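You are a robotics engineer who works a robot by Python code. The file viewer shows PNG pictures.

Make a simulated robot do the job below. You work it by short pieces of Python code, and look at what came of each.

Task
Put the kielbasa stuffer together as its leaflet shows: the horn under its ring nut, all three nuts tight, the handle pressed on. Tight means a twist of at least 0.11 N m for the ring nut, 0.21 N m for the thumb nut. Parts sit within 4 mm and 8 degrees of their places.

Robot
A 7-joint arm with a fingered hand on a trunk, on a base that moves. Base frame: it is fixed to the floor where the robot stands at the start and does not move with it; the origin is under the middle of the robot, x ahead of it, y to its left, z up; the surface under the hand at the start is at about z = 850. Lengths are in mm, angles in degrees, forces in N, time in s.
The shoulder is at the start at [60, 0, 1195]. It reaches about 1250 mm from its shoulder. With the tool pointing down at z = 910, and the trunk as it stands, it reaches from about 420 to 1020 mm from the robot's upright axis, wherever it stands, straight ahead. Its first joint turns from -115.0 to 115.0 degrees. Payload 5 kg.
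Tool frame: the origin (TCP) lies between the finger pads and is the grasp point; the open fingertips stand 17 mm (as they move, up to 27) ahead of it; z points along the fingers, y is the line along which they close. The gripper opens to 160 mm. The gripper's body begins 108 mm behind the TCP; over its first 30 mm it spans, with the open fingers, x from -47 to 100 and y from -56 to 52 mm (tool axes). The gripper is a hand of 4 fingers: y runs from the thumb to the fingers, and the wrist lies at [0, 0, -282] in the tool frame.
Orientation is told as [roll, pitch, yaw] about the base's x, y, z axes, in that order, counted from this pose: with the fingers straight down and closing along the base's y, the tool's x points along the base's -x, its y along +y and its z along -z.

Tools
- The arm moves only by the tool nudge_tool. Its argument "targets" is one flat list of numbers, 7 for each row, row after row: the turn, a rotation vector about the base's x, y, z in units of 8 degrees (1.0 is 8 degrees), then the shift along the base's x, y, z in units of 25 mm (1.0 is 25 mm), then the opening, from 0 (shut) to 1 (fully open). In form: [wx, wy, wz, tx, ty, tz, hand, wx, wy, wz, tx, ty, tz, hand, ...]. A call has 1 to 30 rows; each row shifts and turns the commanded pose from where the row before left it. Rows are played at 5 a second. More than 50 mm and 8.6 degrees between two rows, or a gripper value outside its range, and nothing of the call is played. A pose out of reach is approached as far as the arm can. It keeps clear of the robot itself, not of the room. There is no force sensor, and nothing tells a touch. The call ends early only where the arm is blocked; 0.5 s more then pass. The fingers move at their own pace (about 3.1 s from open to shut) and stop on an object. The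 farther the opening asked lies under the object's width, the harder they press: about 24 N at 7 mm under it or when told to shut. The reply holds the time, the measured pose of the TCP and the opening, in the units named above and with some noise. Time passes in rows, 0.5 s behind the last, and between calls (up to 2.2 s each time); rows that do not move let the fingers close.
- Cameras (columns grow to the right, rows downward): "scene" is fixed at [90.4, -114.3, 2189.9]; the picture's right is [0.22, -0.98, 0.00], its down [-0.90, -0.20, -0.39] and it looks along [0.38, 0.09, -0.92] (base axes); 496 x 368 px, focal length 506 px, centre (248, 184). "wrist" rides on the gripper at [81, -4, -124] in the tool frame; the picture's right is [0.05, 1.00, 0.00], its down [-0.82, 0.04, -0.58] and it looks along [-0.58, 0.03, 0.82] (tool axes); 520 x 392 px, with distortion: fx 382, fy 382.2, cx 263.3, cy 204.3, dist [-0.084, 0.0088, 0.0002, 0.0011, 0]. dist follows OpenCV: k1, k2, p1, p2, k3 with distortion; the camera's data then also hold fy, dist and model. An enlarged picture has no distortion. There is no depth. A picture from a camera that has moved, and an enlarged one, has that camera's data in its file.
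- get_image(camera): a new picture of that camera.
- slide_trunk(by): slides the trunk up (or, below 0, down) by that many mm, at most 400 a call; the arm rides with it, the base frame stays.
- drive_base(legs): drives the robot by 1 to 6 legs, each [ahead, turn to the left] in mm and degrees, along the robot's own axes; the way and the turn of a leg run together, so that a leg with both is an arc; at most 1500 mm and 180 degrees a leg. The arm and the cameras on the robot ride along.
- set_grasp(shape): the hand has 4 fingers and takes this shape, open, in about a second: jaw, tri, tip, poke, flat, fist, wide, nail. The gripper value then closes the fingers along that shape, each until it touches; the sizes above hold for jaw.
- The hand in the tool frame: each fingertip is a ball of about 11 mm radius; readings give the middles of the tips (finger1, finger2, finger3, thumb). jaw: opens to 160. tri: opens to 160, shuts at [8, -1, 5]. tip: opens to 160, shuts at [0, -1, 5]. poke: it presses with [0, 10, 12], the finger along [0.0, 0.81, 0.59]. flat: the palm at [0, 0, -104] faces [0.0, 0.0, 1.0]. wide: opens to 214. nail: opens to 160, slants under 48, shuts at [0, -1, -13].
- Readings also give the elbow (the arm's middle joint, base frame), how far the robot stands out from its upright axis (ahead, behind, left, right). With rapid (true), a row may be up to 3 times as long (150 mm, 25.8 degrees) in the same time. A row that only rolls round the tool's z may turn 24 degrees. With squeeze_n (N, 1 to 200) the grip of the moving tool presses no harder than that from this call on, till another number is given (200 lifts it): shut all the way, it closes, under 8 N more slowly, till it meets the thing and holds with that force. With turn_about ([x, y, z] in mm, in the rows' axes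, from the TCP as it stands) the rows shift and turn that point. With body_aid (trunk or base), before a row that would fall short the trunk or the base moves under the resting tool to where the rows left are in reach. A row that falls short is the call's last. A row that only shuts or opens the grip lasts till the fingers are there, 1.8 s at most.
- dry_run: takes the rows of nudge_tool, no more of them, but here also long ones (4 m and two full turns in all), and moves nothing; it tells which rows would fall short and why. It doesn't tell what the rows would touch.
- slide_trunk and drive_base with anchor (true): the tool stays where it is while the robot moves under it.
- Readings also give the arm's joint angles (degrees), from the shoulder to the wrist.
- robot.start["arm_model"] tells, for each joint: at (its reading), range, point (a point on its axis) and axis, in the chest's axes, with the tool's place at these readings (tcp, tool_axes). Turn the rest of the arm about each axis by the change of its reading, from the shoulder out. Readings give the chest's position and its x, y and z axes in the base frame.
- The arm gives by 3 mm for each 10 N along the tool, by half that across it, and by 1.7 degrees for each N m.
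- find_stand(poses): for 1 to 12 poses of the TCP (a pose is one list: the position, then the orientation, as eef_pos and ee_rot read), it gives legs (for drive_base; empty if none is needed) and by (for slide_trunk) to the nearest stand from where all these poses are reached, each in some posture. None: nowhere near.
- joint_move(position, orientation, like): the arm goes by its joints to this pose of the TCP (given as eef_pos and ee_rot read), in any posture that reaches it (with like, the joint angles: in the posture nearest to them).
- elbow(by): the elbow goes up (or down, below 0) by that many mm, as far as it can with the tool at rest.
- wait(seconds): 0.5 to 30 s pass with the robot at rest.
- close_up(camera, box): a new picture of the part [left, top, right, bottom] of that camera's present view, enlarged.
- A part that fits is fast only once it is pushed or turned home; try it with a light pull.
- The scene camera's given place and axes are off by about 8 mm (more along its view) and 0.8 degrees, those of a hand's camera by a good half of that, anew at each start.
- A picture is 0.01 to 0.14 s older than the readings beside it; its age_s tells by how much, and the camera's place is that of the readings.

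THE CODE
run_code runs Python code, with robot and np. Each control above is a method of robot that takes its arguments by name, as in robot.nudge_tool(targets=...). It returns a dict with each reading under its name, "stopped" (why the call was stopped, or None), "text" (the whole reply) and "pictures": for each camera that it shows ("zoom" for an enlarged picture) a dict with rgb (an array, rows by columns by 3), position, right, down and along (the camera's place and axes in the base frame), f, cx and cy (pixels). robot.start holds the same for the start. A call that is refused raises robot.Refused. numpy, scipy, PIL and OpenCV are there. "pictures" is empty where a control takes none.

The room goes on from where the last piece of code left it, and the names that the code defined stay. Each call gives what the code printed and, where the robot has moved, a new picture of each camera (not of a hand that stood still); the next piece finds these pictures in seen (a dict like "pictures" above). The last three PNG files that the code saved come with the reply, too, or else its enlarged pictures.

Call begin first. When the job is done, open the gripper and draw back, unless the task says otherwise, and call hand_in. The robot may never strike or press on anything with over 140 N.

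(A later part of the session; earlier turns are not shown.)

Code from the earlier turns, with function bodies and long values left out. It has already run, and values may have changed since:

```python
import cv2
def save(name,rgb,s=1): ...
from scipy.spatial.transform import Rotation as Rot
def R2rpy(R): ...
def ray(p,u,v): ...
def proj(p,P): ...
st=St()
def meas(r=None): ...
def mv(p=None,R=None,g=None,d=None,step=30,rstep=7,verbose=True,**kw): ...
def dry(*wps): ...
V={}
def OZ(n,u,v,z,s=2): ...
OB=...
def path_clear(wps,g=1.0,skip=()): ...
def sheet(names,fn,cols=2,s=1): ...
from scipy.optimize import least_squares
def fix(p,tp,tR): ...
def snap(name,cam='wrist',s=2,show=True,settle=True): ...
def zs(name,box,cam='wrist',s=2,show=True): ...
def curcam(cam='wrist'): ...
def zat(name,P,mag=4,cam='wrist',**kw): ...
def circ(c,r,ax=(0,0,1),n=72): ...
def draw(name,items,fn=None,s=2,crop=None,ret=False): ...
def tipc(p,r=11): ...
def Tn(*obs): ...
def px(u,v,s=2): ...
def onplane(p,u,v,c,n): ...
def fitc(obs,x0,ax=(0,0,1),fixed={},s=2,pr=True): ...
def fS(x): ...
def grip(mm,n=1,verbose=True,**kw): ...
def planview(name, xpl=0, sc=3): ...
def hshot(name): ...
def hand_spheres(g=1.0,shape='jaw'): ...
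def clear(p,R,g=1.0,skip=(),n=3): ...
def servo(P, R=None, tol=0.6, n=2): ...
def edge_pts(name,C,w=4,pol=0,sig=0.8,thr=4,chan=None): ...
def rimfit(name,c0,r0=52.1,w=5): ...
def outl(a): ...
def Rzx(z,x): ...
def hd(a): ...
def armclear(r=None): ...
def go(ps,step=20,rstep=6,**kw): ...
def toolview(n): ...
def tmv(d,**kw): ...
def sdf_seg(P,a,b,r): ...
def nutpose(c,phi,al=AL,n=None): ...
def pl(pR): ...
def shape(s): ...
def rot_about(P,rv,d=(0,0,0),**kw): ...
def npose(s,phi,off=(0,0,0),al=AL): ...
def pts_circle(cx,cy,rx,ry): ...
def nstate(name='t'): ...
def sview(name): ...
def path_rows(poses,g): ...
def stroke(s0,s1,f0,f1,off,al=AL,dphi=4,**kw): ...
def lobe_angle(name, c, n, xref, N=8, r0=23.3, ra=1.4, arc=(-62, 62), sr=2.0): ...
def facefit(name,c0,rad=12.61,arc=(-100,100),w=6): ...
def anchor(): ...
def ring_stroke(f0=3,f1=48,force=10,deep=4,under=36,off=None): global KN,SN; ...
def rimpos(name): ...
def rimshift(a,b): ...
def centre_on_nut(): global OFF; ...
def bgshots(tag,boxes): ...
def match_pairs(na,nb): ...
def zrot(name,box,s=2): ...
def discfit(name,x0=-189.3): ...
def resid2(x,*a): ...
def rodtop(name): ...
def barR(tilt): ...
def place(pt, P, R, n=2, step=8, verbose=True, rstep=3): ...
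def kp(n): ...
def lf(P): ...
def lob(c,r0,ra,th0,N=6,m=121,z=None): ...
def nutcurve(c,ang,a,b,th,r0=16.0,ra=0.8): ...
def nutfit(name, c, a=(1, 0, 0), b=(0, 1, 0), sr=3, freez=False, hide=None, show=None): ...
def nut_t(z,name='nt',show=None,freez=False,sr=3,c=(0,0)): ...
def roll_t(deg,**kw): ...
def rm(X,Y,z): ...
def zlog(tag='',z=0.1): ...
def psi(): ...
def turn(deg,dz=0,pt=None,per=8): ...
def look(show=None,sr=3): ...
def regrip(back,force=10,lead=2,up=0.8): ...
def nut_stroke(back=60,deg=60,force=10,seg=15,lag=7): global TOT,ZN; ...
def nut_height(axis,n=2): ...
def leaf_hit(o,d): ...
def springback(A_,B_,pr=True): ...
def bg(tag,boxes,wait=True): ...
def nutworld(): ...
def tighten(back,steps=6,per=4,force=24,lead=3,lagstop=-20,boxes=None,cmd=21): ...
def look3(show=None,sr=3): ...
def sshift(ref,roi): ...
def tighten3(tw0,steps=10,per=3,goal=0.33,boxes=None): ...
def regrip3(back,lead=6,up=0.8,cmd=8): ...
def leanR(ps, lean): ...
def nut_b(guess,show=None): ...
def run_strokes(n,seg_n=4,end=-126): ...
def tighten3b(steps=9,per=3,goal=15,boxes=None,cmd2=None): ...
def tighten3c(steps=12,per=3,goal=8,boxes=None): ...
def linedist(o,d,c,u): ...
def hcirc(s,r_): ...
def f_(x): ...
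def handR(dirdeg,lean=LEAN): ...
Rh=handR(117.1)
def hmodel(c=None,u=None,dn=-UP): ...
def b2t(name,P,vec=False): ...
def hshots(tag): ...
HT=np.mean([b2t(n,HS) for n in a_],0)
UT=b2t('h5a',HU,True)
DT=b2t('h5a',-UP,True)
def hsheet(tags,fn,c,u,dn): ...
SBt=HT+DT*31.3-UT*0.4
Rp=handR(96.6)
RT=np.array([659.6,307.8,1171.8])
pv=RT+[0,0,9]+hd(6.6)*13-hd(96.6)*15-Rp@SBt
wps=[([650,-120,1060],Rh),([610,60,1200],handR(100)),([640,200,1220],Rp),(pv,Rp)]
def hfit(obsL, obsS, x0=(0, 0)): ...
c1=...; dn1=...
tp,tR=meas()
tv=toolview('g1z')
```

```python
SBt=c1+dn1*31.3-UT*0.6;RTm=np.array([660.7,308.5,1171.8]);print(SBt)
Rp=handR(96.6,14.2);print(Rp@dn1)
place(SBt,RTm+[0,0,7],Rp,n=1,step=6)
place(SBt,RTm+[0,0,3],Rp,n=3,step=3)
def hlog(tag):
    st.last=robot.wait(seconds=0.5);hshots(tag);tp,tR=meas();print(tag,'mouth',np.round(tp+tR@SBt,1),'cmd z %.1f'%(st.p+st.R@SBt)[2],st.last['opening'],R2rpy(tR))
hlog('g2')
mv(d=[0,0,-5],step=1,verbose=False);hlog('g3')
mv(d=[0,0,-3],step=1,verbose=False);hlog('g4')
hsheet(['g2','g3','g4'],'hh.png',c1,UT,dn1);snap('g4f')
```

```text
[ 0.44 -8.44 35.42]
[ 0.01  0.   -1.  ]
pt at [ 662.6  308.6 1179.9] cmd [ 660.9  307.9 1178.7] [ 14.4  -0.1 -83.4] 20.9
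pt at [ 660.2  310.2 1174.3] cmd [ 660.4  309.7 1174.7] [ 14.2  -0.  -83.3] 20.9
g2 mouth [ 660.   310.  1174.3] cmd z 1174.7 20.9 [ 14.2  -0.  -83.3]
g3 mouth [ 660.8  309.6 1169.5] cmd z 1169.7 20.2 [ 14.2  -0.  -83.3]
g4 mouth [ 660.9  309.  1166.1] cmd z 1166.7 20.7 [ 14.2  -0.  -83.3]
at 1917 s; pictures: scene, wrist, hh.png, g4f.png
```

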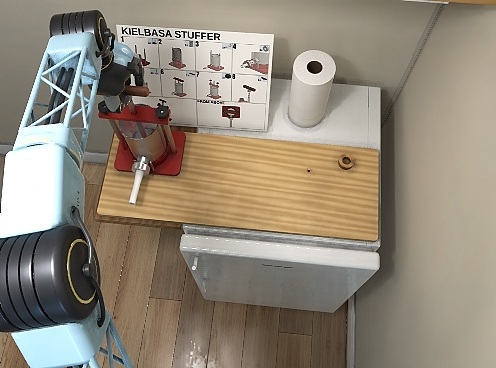

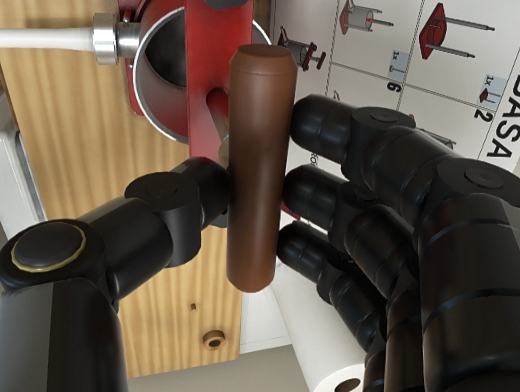

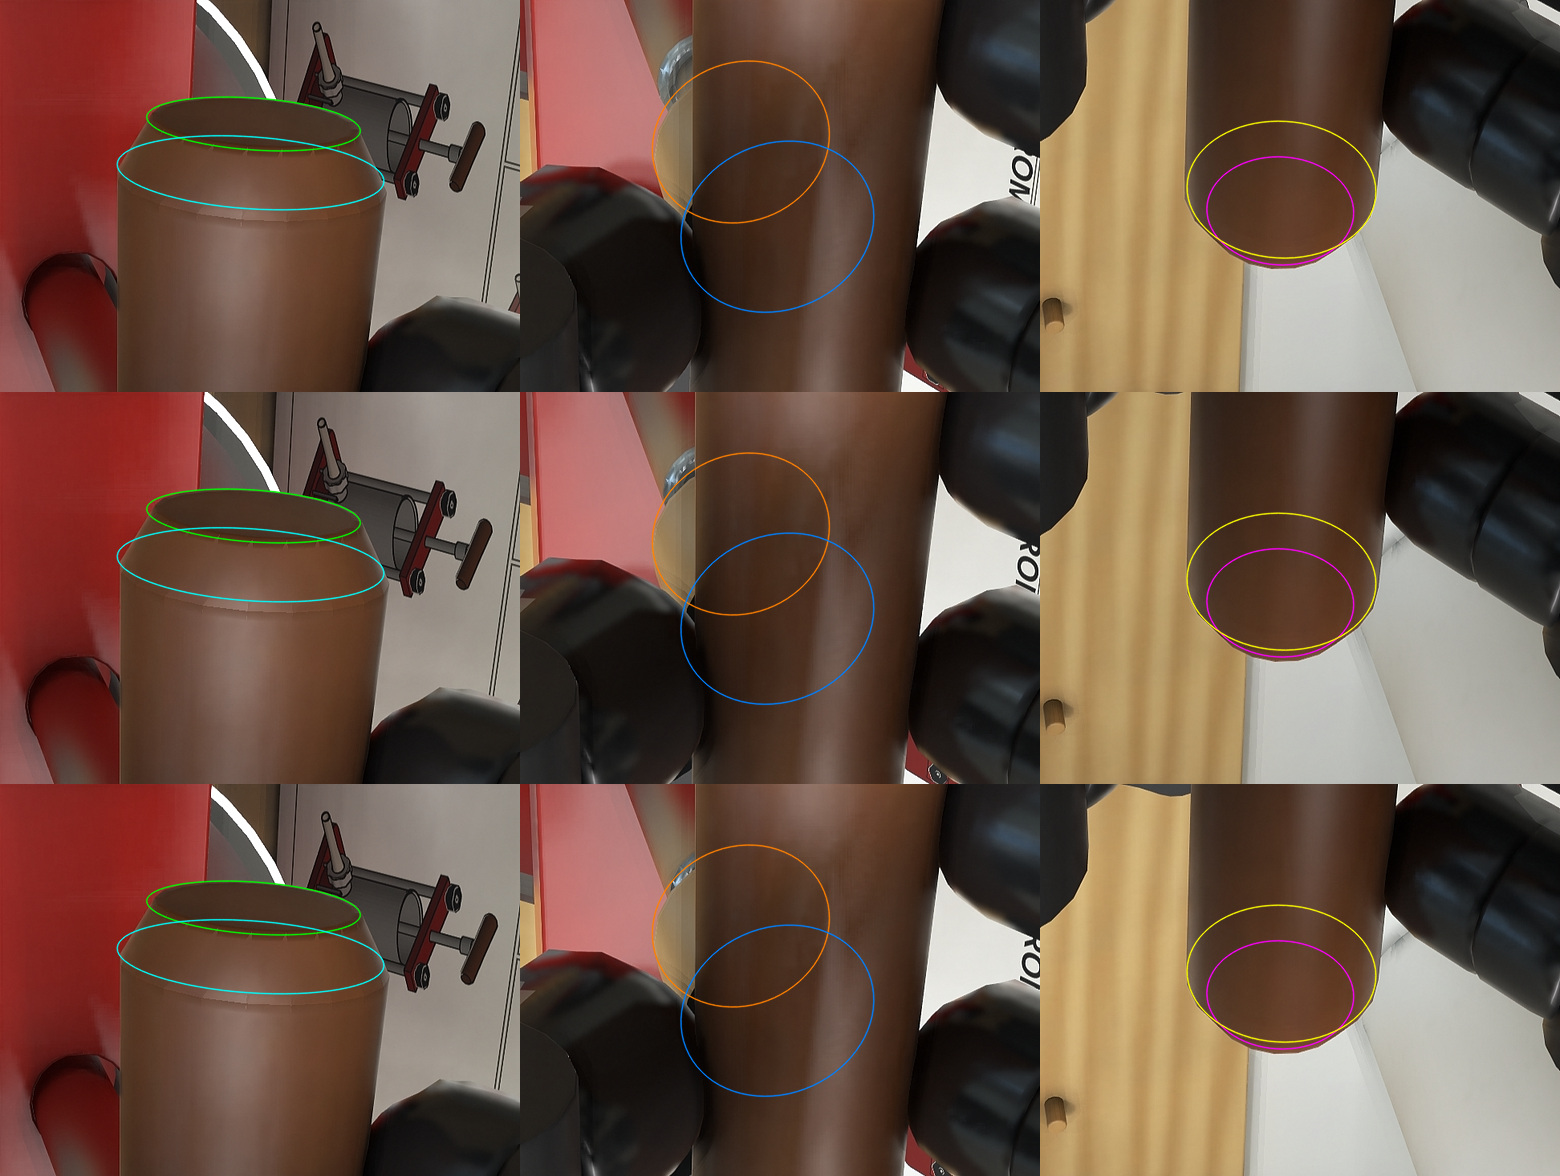

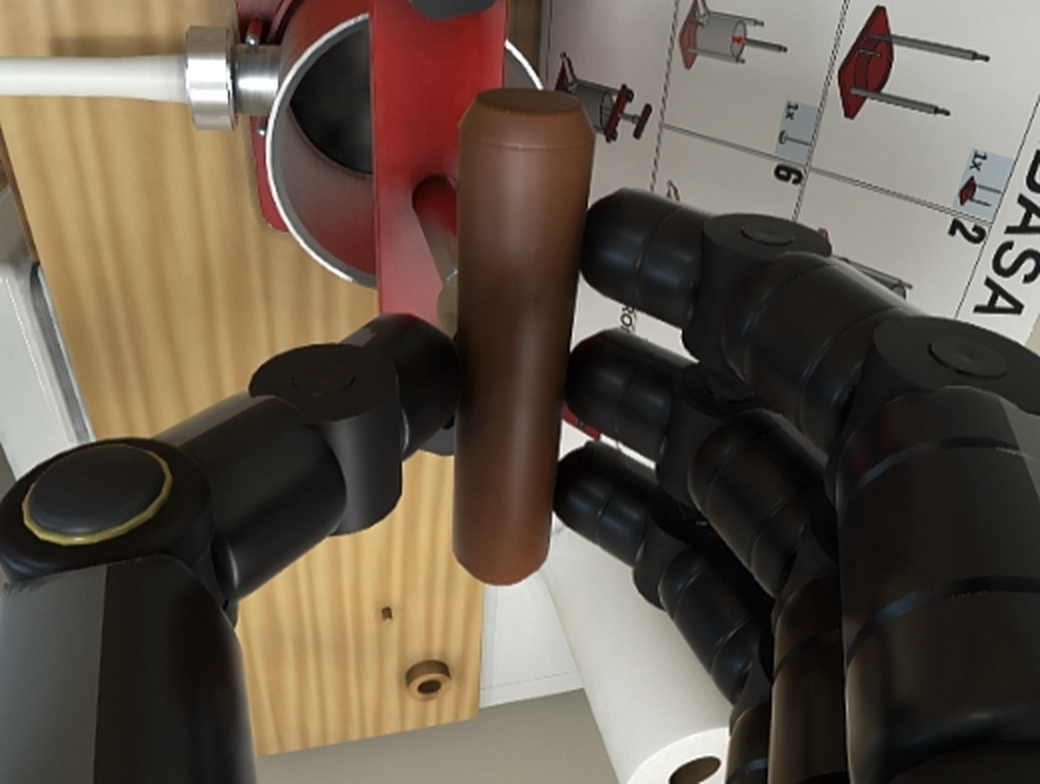

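```python
tags=[]
for i in range(7):
    r=mv(d=[0,0,-2.5],step=1,verbose=False);hlog('g%d'%(5+i));tags.append('g%d'%(5+i));tp,tR=meas()
    if tp[2]-st.p[2]>2.2 or r['stopped'] or (st.p+st.R@SBt)[2]<1150: break
hsheet(tags[-3:],'hh.png',c1,UT,dn1);zs('gs',[90,55,90+100,55+74],'scene')
```

```text
g5 mouth [ 660.1  308.9 1164.4] cmd z 1164.2 20.7 [ 14.2  -0.  -83.3]
g6 mouth [ 661.8  308.4 1162.9] cmd z 1161.7 20.7 [ 14.2  -0.  -83.3]
g7 mouth [ 660.5  309.  1159.2] cmd z 1159.2 20.7 [ 14.2  -0.  -83.3]
g8 mouth [ 659.7  309.6 1157.2] cmd z 1156.7 20.7 [ 14.2  -0.  -83.3]
g9 mouth [ 660.8  308.9 1153.8] cmd z 1154.2 20.7 [ 14.2  -0.  -83.3]
g10 mouth [ 660.9  308.9 1154.1] cmd z 1151.7 21.2 [ 14.3  -0.1 -83.2]
at 1926 s; pictures: scene, wrist, hh.png, gs.png
```

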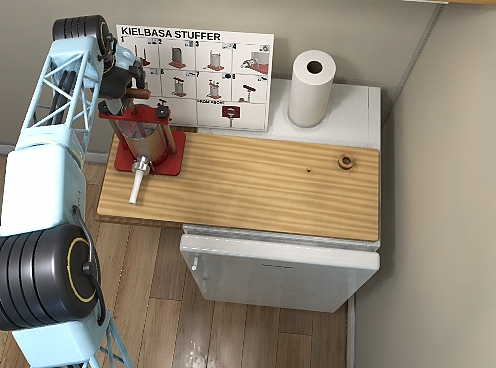

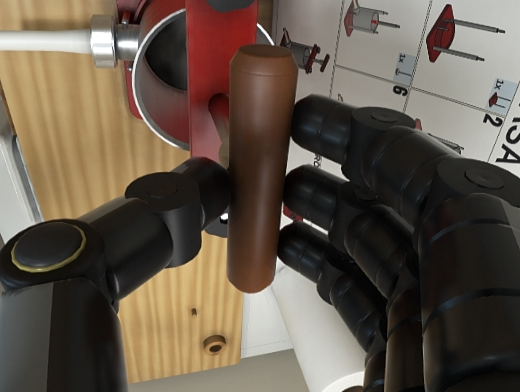

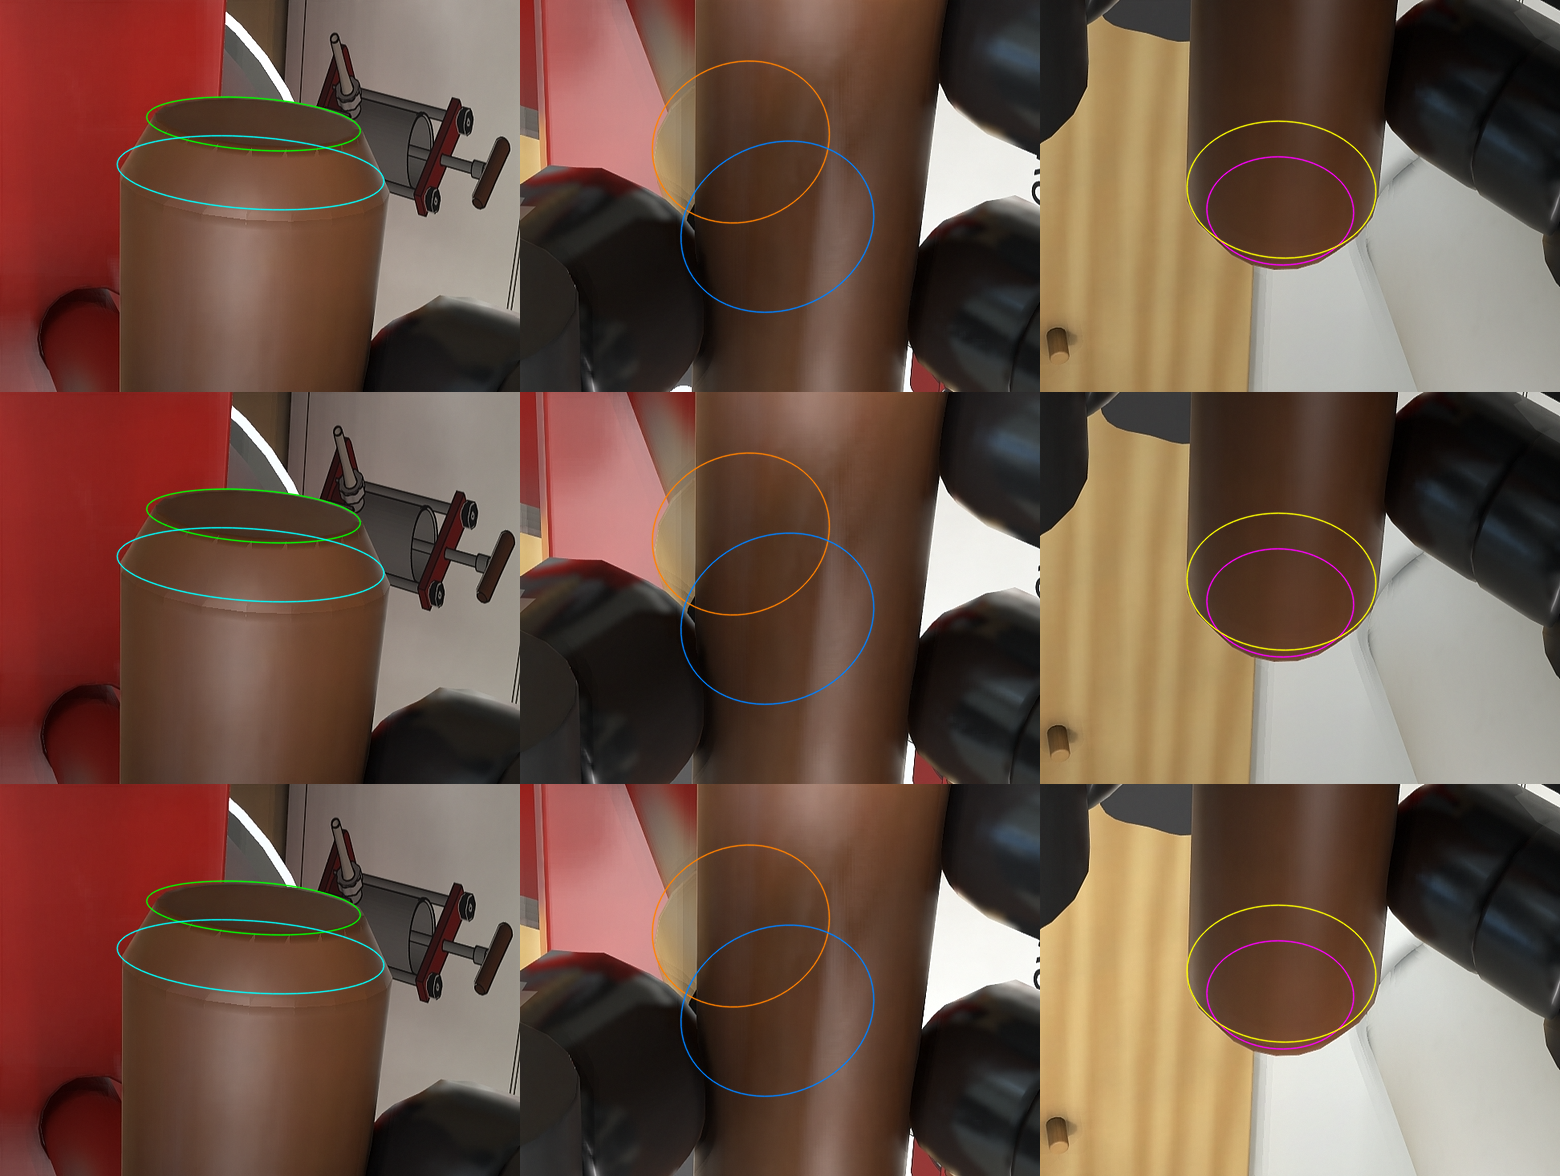

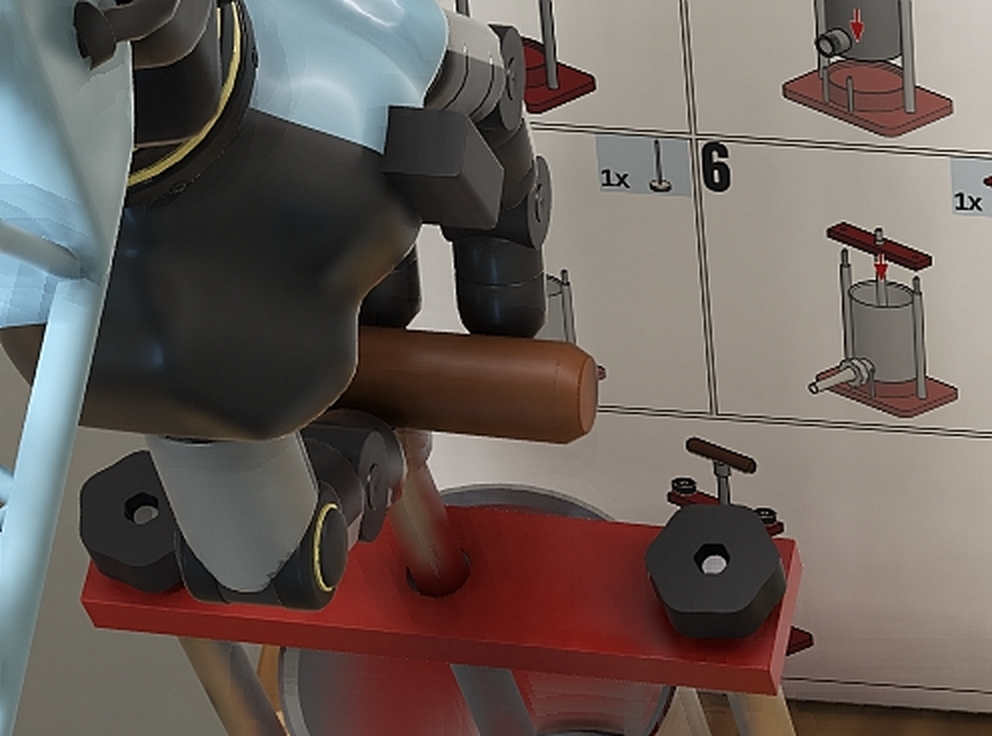

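```python
mv(d=[0,0,-2],step=1,verbose=False);hlog('g11')
mv(d=[0,0,4],step=2,verbose=False);hlog('g12')
grip(40,3,squeeze_n=24);grip(72,3);anchor();st.last=robot.wait(seconds=0.5)
HB=[110,75,110+62,75+46]
zs('hs0',HB,'scene');snap('g13');hshots('g13')
tp,tR=meas();HAX=tp+tR@c1;print('handle axis',HAX)
```

```text
g11 mouth [ 660.5  309.7 1153.8] cmd z 1149.7 21.8 [ 14.3  -0.1 -83.2]
g12 mouth [ 660.8  308.6 1154. ] cmd z 1153.7 21.8 [ 14.1  -0.1 -83.3]
open 39.9 [[30.6, 29.9, 6.5], [-0.2, 30.7, 5.8], [-30.0, 30.4, 6.7], [0.4, -32.5, 3.9]]
open 70.7 [[30.3, 45.3, 5.8], [0.0, 45.8, 7.8], [-30.0, 46.8, 7.3], [0.2, -47.8, 4.2]]
handle axis [ 660.72  309.34 1185.7 ]
at 1932 s; pictures: scene, wrist, hs0.png, g13.png
```

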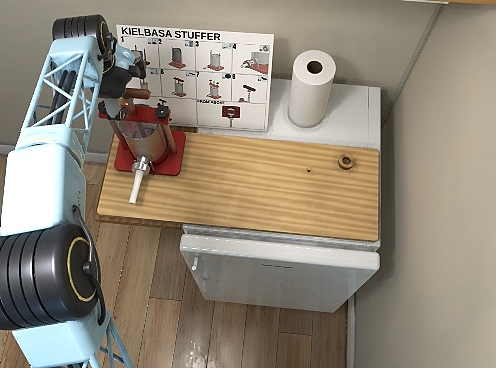

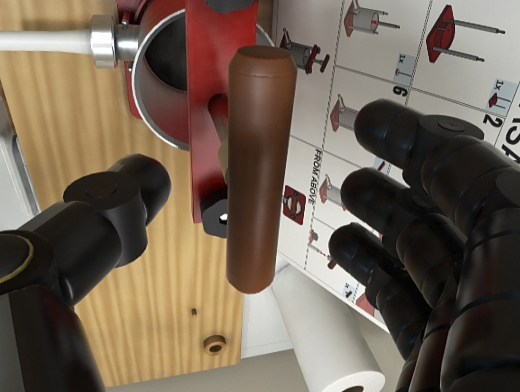

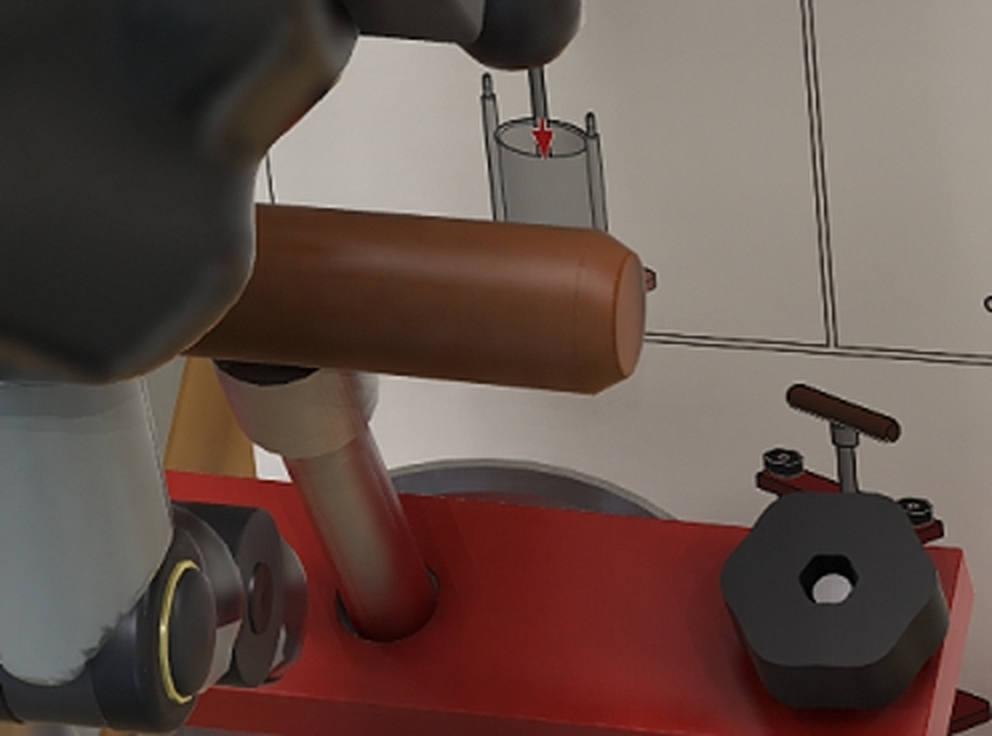

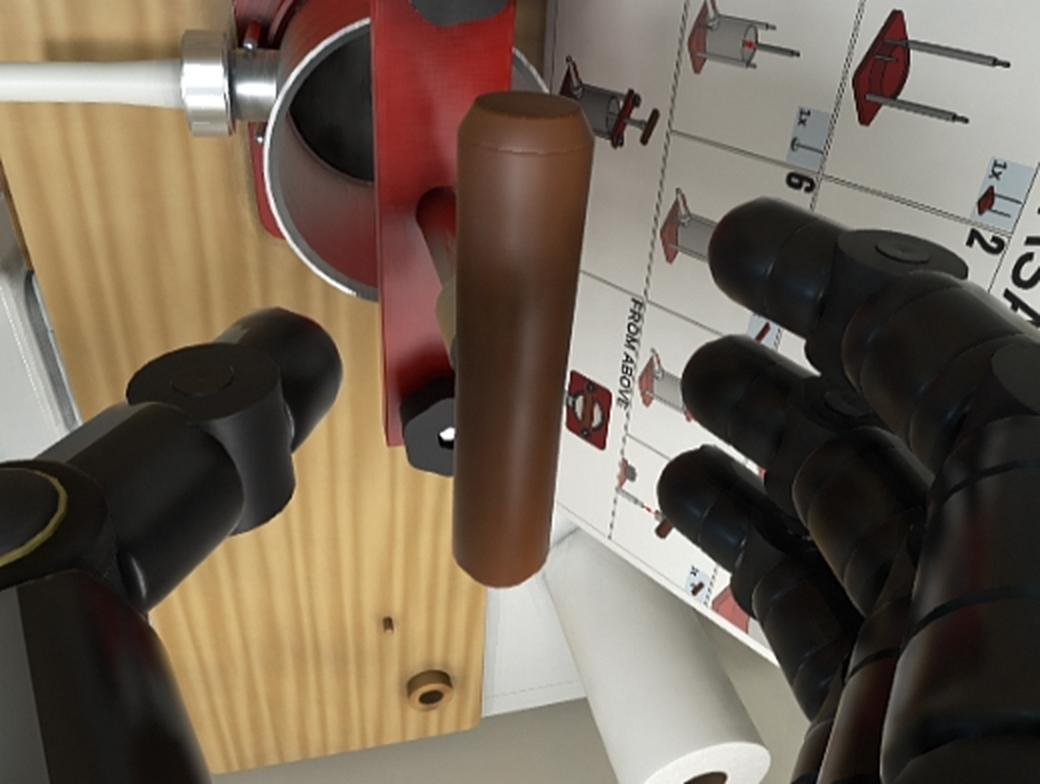

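```python
HAX=np.array([660.7,309.0,1185.4]);Rv=handR(96.6,0)
OB['handle']=lambda P:sdf_seg(P,HAX-hd(96.6)*45,HAX+hd(96.6)*45,12)
wps=[(HAX-Rp@np.array([0,0,-52]),Rp),(HAX-Rv@np.array([0,0,-56]),Rv),(HAX-Rv@np.array([0,0,-82]),Rv)]
dry(*wps);path_clear(wps,0.45)
ok=go(wps,step=8,rstep=3)
snap('k0');zs('hs1',HB,'scene')
```

```text
every row is in reach
fingertips at the last pose, as now bent (base frame): [[703.0, 344.0, 1098.0], [706.0, 314.0, 1097.0], [710.0, 284.0, 1097.0], [613.0, 304.0, 1100.0]]
[ 673.37  310.47 1134.99] [(13, 'rod', 21), (15, 'bar', 21), (16, 'handle', 3)]
[ 660.7  309.  1129.4] [(12, 'handle', 3), (13, 'rod', 21), (15, 'bar', 21)]
[ 660.7  309.  1103.4] [(-14, 'handle', 3), (10, 'rod', 3), (16, 'bar', 16)]
t=1934.5 pos [ 673.   309.9 1135.1] rot [ 14.2  -0.1 -83.3] open 70.6 | err [-0.37 -0.57  0.11] [-0.1  -0.01  0.1 ] | stop None
    elbow [187.3, 175.8, 1558.6] [-32.6, 38.4, -15.2, 77.4, 7.2, 51.5, 11.0] [(68, 'shelf'), (163, 'handle'), (186, 'rod')]
t=1935.9 pos [ 658.8  309.  1130.7] rot [  0.2   0.2 -83.3] open 70.7 | err [-1.9 -0.   1.3] [ 0.22 -0.18  0.1 ] | stop None
    elbow [227.3, 174.2, 1523.5] [-28.8, 44.5, -12.7, 65.4, 9.6, 70.7, 9.6] [(30, 'shelf'), (160, 'handle'), (185, 'rod')]
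t=1937.0 pos [ 660.9  308.9 1103.8] rot [  0.2   0.2 -83.3] open 70.7 | err [ 0.2 -0.1  0.4] [ 0.22 -0.18  0.1 ] | stop None
    elbow [235.9, 176.6, 1512.6] [-28.7, 45.7, -12.4, 66.6, 9.8, 68.4, 9.4] [(54, 'shelf'), (133, 'handle'), (158, 'rod')]
at 1937 s; pictures: scene, wrist, k0.png, hs1.png
```

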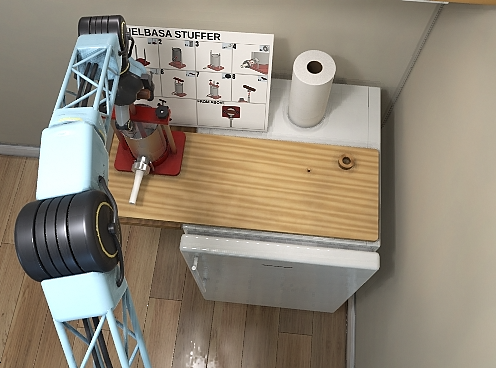

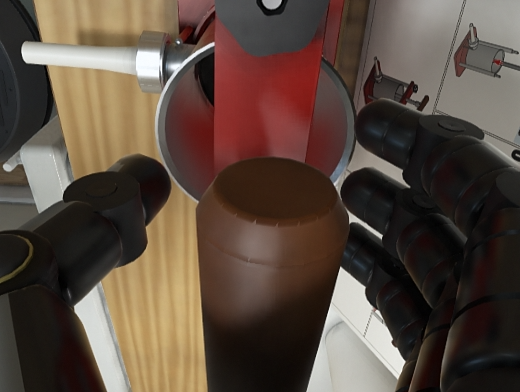

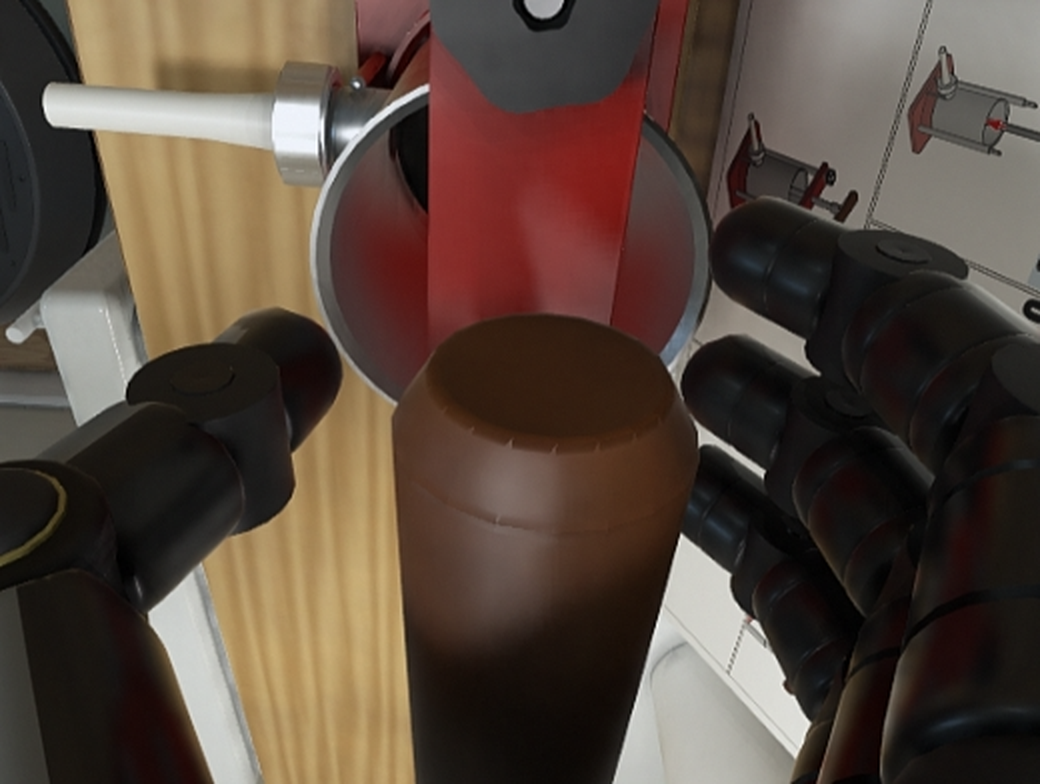

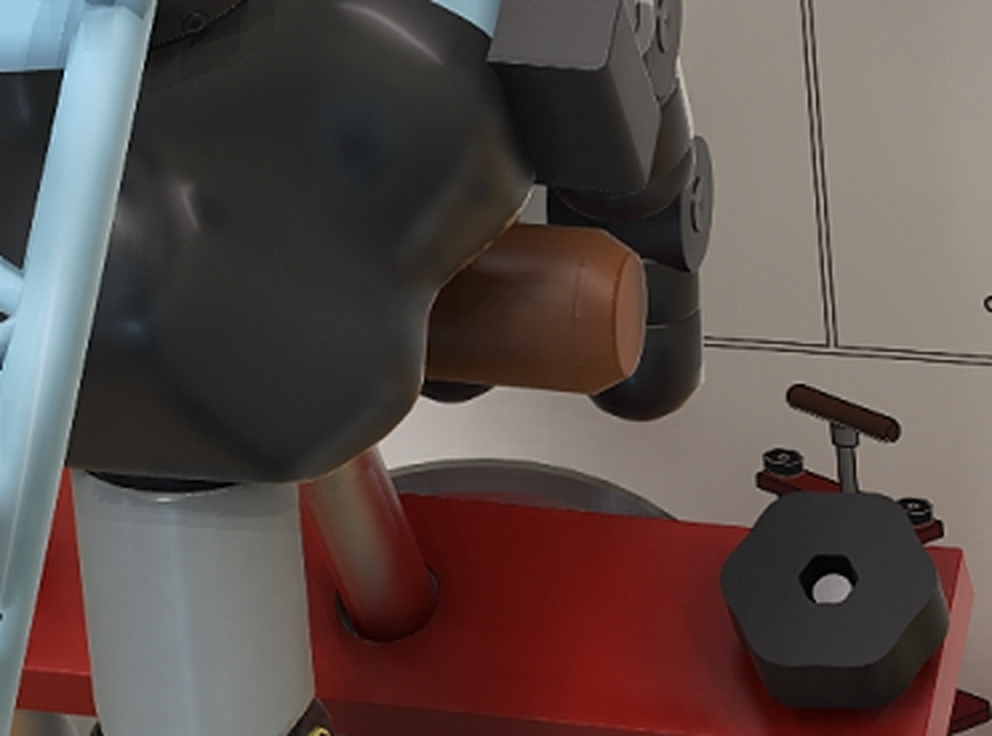

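```python
def hshift(ref='hs0',roi=(275,118,326,200)):
    zs('sq',HB,'scene',show=False);l,t,r_,b=roi
    def m(n):
        im=V[n]['rgb'].astype('float32');return cv2.GaussianBlur((im[...,0]-im[...,2])/(im.sum(2)+30),(0,0),1)[t:b,l:r_].copy()
    W=np.eye(2,3,dtype='float32')
    try: cv2.findTransformECC(m(ref),m('sq'),W,cv2.MOTION_TRANSLATION,(3,80,1e-6),None,3)
    except Exception as e: W[:,2]=99
    return np.round(W[:,2],2)
for i in range(14):
    r=mv(d=[0,0,-2],step=1,verbose=False);st.last=robot.wait(seconds=0.5);tp,tR=meas();e=tp-st.p
    print('cmd %.1f z %.1f'%(st.p[2],tp[2]),'err',np.round(e,1),'~N %.0f'%(e[2]/0.3),'rot',st.last['ee_rot'],'handle px',hshift(),r['stopped'])
    if e[2]>9 or r['stopped'] or np.abs(st.last['ee_rot'][:2]).max()>2: break
snap('k1');save('sq.png',V['sq']['rgb'],2)
```

```text
cmd 1101.4 z 1101.7 err [-0.1  0.5  0.3] ~N 1 rot [0.2, 0.2, -83.3] handle px [0.84 0.34] None
cmd 1099.4 z 1099.7 err [ 0.3 -0.3  0.3] ~N 1 rot [0.2, 0.2, -83.3] handle px [0.99 0.41] None
cmd 1097.4 z 1097.7 err [0.2 0.5 0.3] ~N 1 rot [0.2, 0.2, -83.3] handle px [1.08 0.5 ] None
cmd 1095.4 z 1097.8 err [ 0.6 -0.4  2.4] ~N 8 rot [0.2, 0.2, -83.3] handle px [1.06 0.56] None
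cmd 1093.4 z 1094.0 err [-0.1  0.8  0.6] ~N 2 rot [0.2, 0.2, -83.3] handle px [1.1  0.64] None
cmd 1091.4 z 1092.1 err [-0.2  1.5  0.7] ~N 2 rot [0.2, 0.2, -83.3] handle px [1.02 0.87] None
cmd 1089.4 z 1090.7 err [1.5 1.4 1.3] ~N 4 rot [0.2, 0.2, -83.3] handle px [1.02 1.73] None
cmd 1087.4 z 1088.8 err [ 1.6 -0.6  1.4] ~N 5 rot [0.2, 0.2, -83.3] handle px [0.97 2.94] None
cmd 1085.4 z 1088.1 err [-0.5  0.1  2.7] ~N 9 rot [0.1, 0.2, -83.3] handle px [0.72 5.3 ] None
cmd 1083.4 z 1088.5 err [0.6 0.6 5.1] ~N 17 rot [0.2, 0.2, -83.3] handle px [0.79 5.98] None
cmd 1081.4 z 1088.2 err [0.2 0.5 6.8] ~N 23 rot [0.1, 0.2, -83.3] handle px [0.77 7.18] None
cmd 1079.4 z 1087.9 err [0.7 0.5 8.5] ~N 28 rot [0.3, 0.3, -83.3] handle px [0.92 7.05] None
cmd 1077.4 z 1087.0 err [0.3 0.7 9.6] ~N 32 rot [0.3, 0.4, -83.3] handle px [1.08 8.39] None
at 1953 s; pictures: scene, wrist, k1.png, sq.png
```

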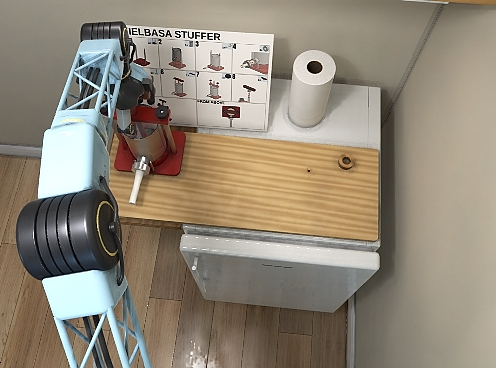

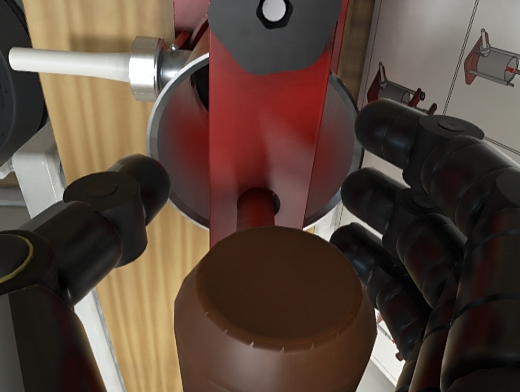

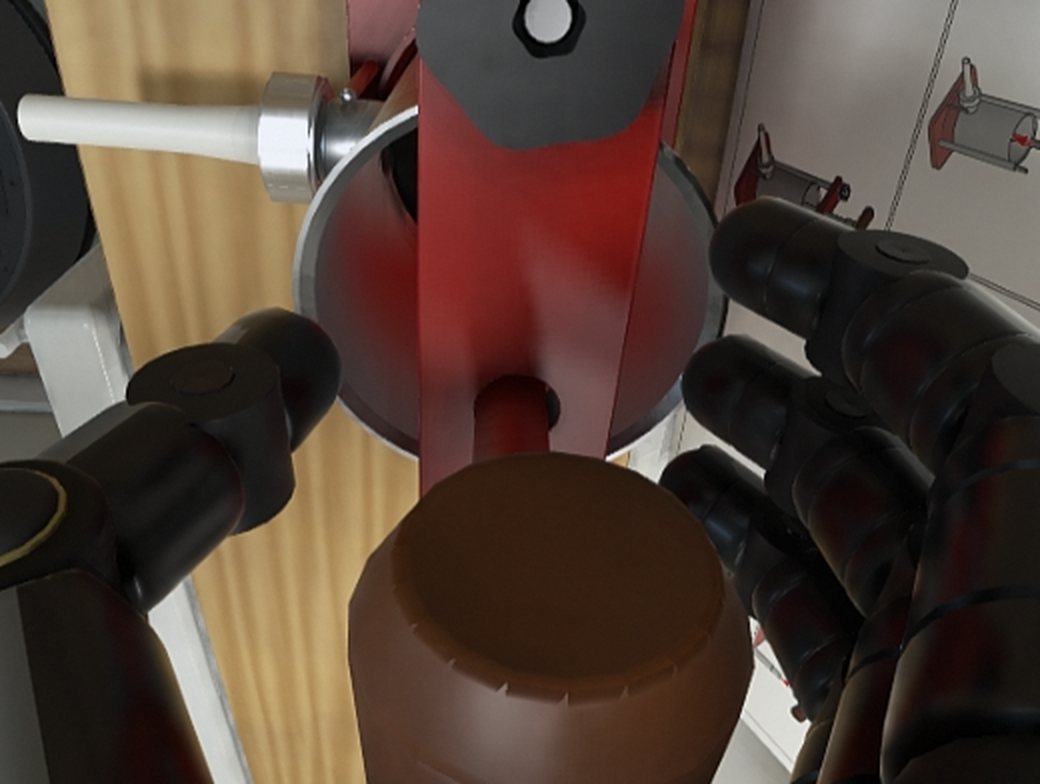

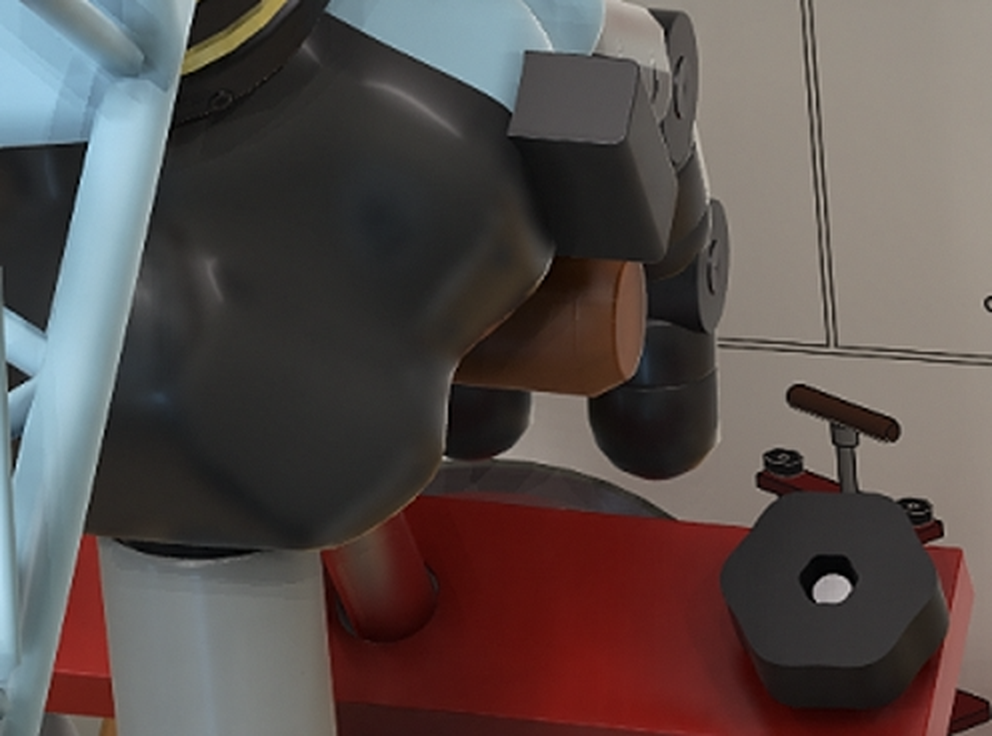

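```python
for i in range(4):
    r=mv(d=[0,0,-2],step=1,verbose=False);st.last=robot.wait(seconds=0.5);tp,tR=meas();e=tp-st.p
    print('cmd %.1f z %.1f'%(st.p[2],tp[2]),'err',np.round(e,1),'~N %.0f'%(e[2]/0.3),'rot',st.last['ee_rot'],'handle px',hshift(roi=(275,160,326,205)),r['stopped'])
    if e[2]>16 or r['stopped'] or np.abs(st.last['ee_rot'][:2]).max()>2: break
mv([*st.p[:2],1090],step=3);
go([(HAX-Rv@np.array([0,0,-56]),Rv),(HAX-Rp@np.array([0,0,-52]),Rp),(HAX-Rp@np.array([0.5,-0.8,5.2]),Rp)],step=8,rstep=3)
st.last=robot.wait(seconds=0.5);print(hshift(),hshift(roi=(150,95,326,205)));save('sq.png',V['sq']['rgb'],2);snap('k2')
```

```text
cmd 1075.4 z 1086.1 err [ 0.5  1.1 10.7] ~N 36 rot [0.2, 0.2, -83.3] handle px [-0.05  1.83] None
cmd 1073.4 z 1086.0 err [ 0.5  1.1 12.6] ~N 42 rot [0.3, 0.1, -83.2] handle px [0.07 1.85] None
cmd 1071.4 z 1086.2 err [ 1.1  0.8 14.8] ~N 49 rot [0.3, 0.2, -83.2] handle px [-0.15  2.44] None
cmd 1069.4 z 1086.1 err [ 1.5  1.  16.7] ~N 56 rot [0.3, 0.2, -83.2] handle px [-0.1   2.01] None
t=1958.9 pos [ 661.4  309.8 1089.9] rot [  0.1   0.1 -83.3] open 70.7 | err [ 0.7  0.8 -0.1] [ 0.11 -0.09  0.1 ] | stop None
t=1960.3 pos [ 660.6  307.9 1129.6] rot [  0.1   0.1 -83.3] open 70.7 | err [-0.1 -1.1  0.2] [ 0.11 -0.09  0.1 ] | stop None
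    elbow [229.7, 175.1, 1519.4] [-29.2, 45.0, -13.6, 64.8, 10.3, 71.2, 9.3] [(30, 'shelf'), (159, 'handle'), (184, 'rod')]
t=1961.7 pos [ 673.   311.  1135.1] rot [ 14.2   0.3 -83.3] open 70.7 | err [-0.37  0.53  0.11] [0.3  0.03 0.1 ] | stop None
    elbow [187.4, 173.1, 1563.9] [-32.6, 38.5, -15.4, 77.4, 8.2, 51.4, 10.3] [(68, 'shelf'), (163, 'handle'), (186, 'rod')]
t=1963.7 pos [ 658.9  308.7 1192.2] rot [ 14.4   0.5 -83.3] open 70.7 | err [-1.36  0.25  1.56] [ 0.52 -0.14  0.1 ] | stop None
    elbow [164.9, 161.0, 1583.5] [-33.2, 34.8, -15.7, 76.6, 7.1, 55.8, 11.0] [(56, 'shelf'), (222, 'handle'), (244, 'rod')]
[-0.32  0.57] [-0.32  0.6 ]
at 1965 s; pictures: scene, wrist, sq.png, k2.png
```

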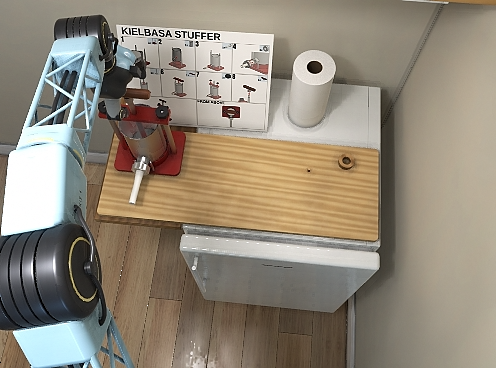

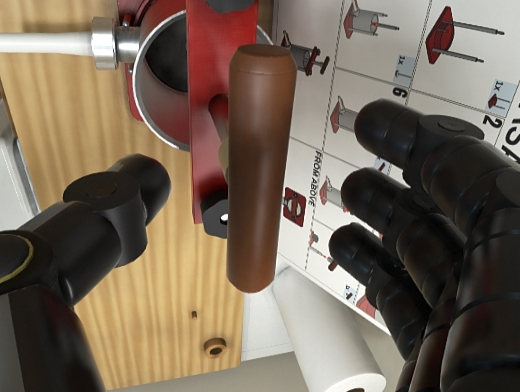

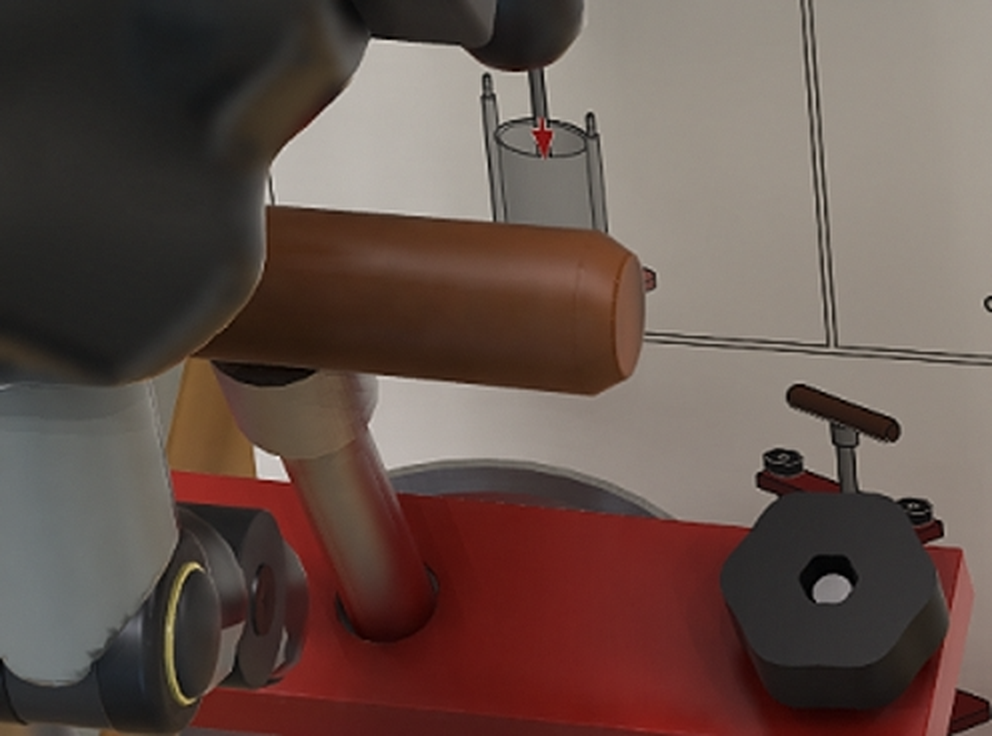

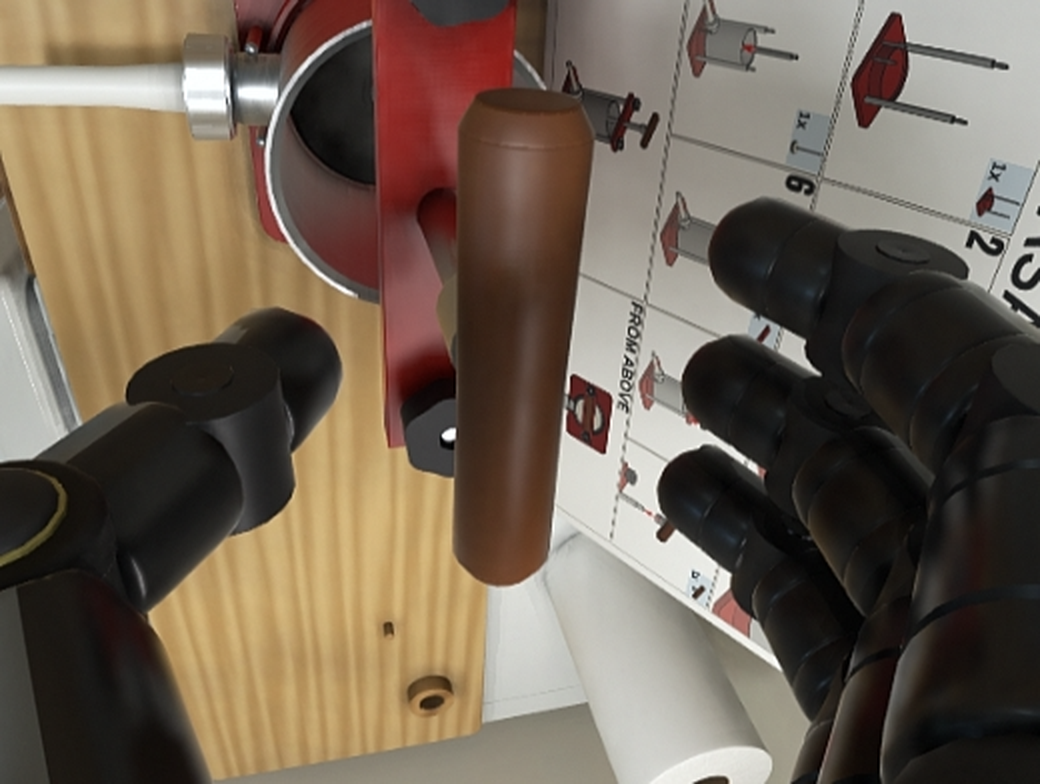

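```python
anchor()
DB=[120,112,120+50,112+37]
grip(30,3);grip(16,6,squeeze_n=4);grip(16,3,squeeze_n=10)
st.last=robot.wait(seconds=0.5);zs('d0',DB,'scene',show=False);zs('e0',HB,'scene',show=False);print(meas()[0],st.p)
for i in range(3):
    mv(d=[0,0,2.5],step=1,verbose=False);st.last=robot.wait(seconds=0.5);print(meas()[0],st.p,hshift('e0'),st.last['opening'])
zs('d1',DB,'scene',show=False);zs('e1',HB,'scene',show=False)
sheet(['d0','d1','e0','e1'],'dd.png',2,s=1.5)
```

```text
open 30.9 [[30.2, 25.0, 5.8], [0.3, 24.9, 6.6], [-29.3, 24.8, 5.9], [-0.4, -27.6, 4.6]]
open 21.2 [[30.0, 20.6, 5.4], [0.6, 21.0, 6.6], [-30.4, 20.8, 6.1], [-0.3, -23.3, 4.2]]
open 20.5 [[30.3, 20.7, 5.6], [0.6, 19.9, 5.5], [-30.6, 20.4, 5.9], [-0.3, -23.3, 4.2]]
[ 659.2  309.1 1192. ] [ 659.51  308.73 1191.44]
[ 659.3  308.9 1192.4] [ 659.51  308.73 1193.94] [0.51 0.4 ] 20.4
[ 660.   308.  1194.9] [ 659.51  308.73 1196.44] [-0.43 -4.76] 20.4
[ 661.6  309.2 1196.5] [ 659.51  308.73 1198.94] [ -3.65 -10.76] 20.4
at 1974 s; pictures: scene, wrist, dd.png
```

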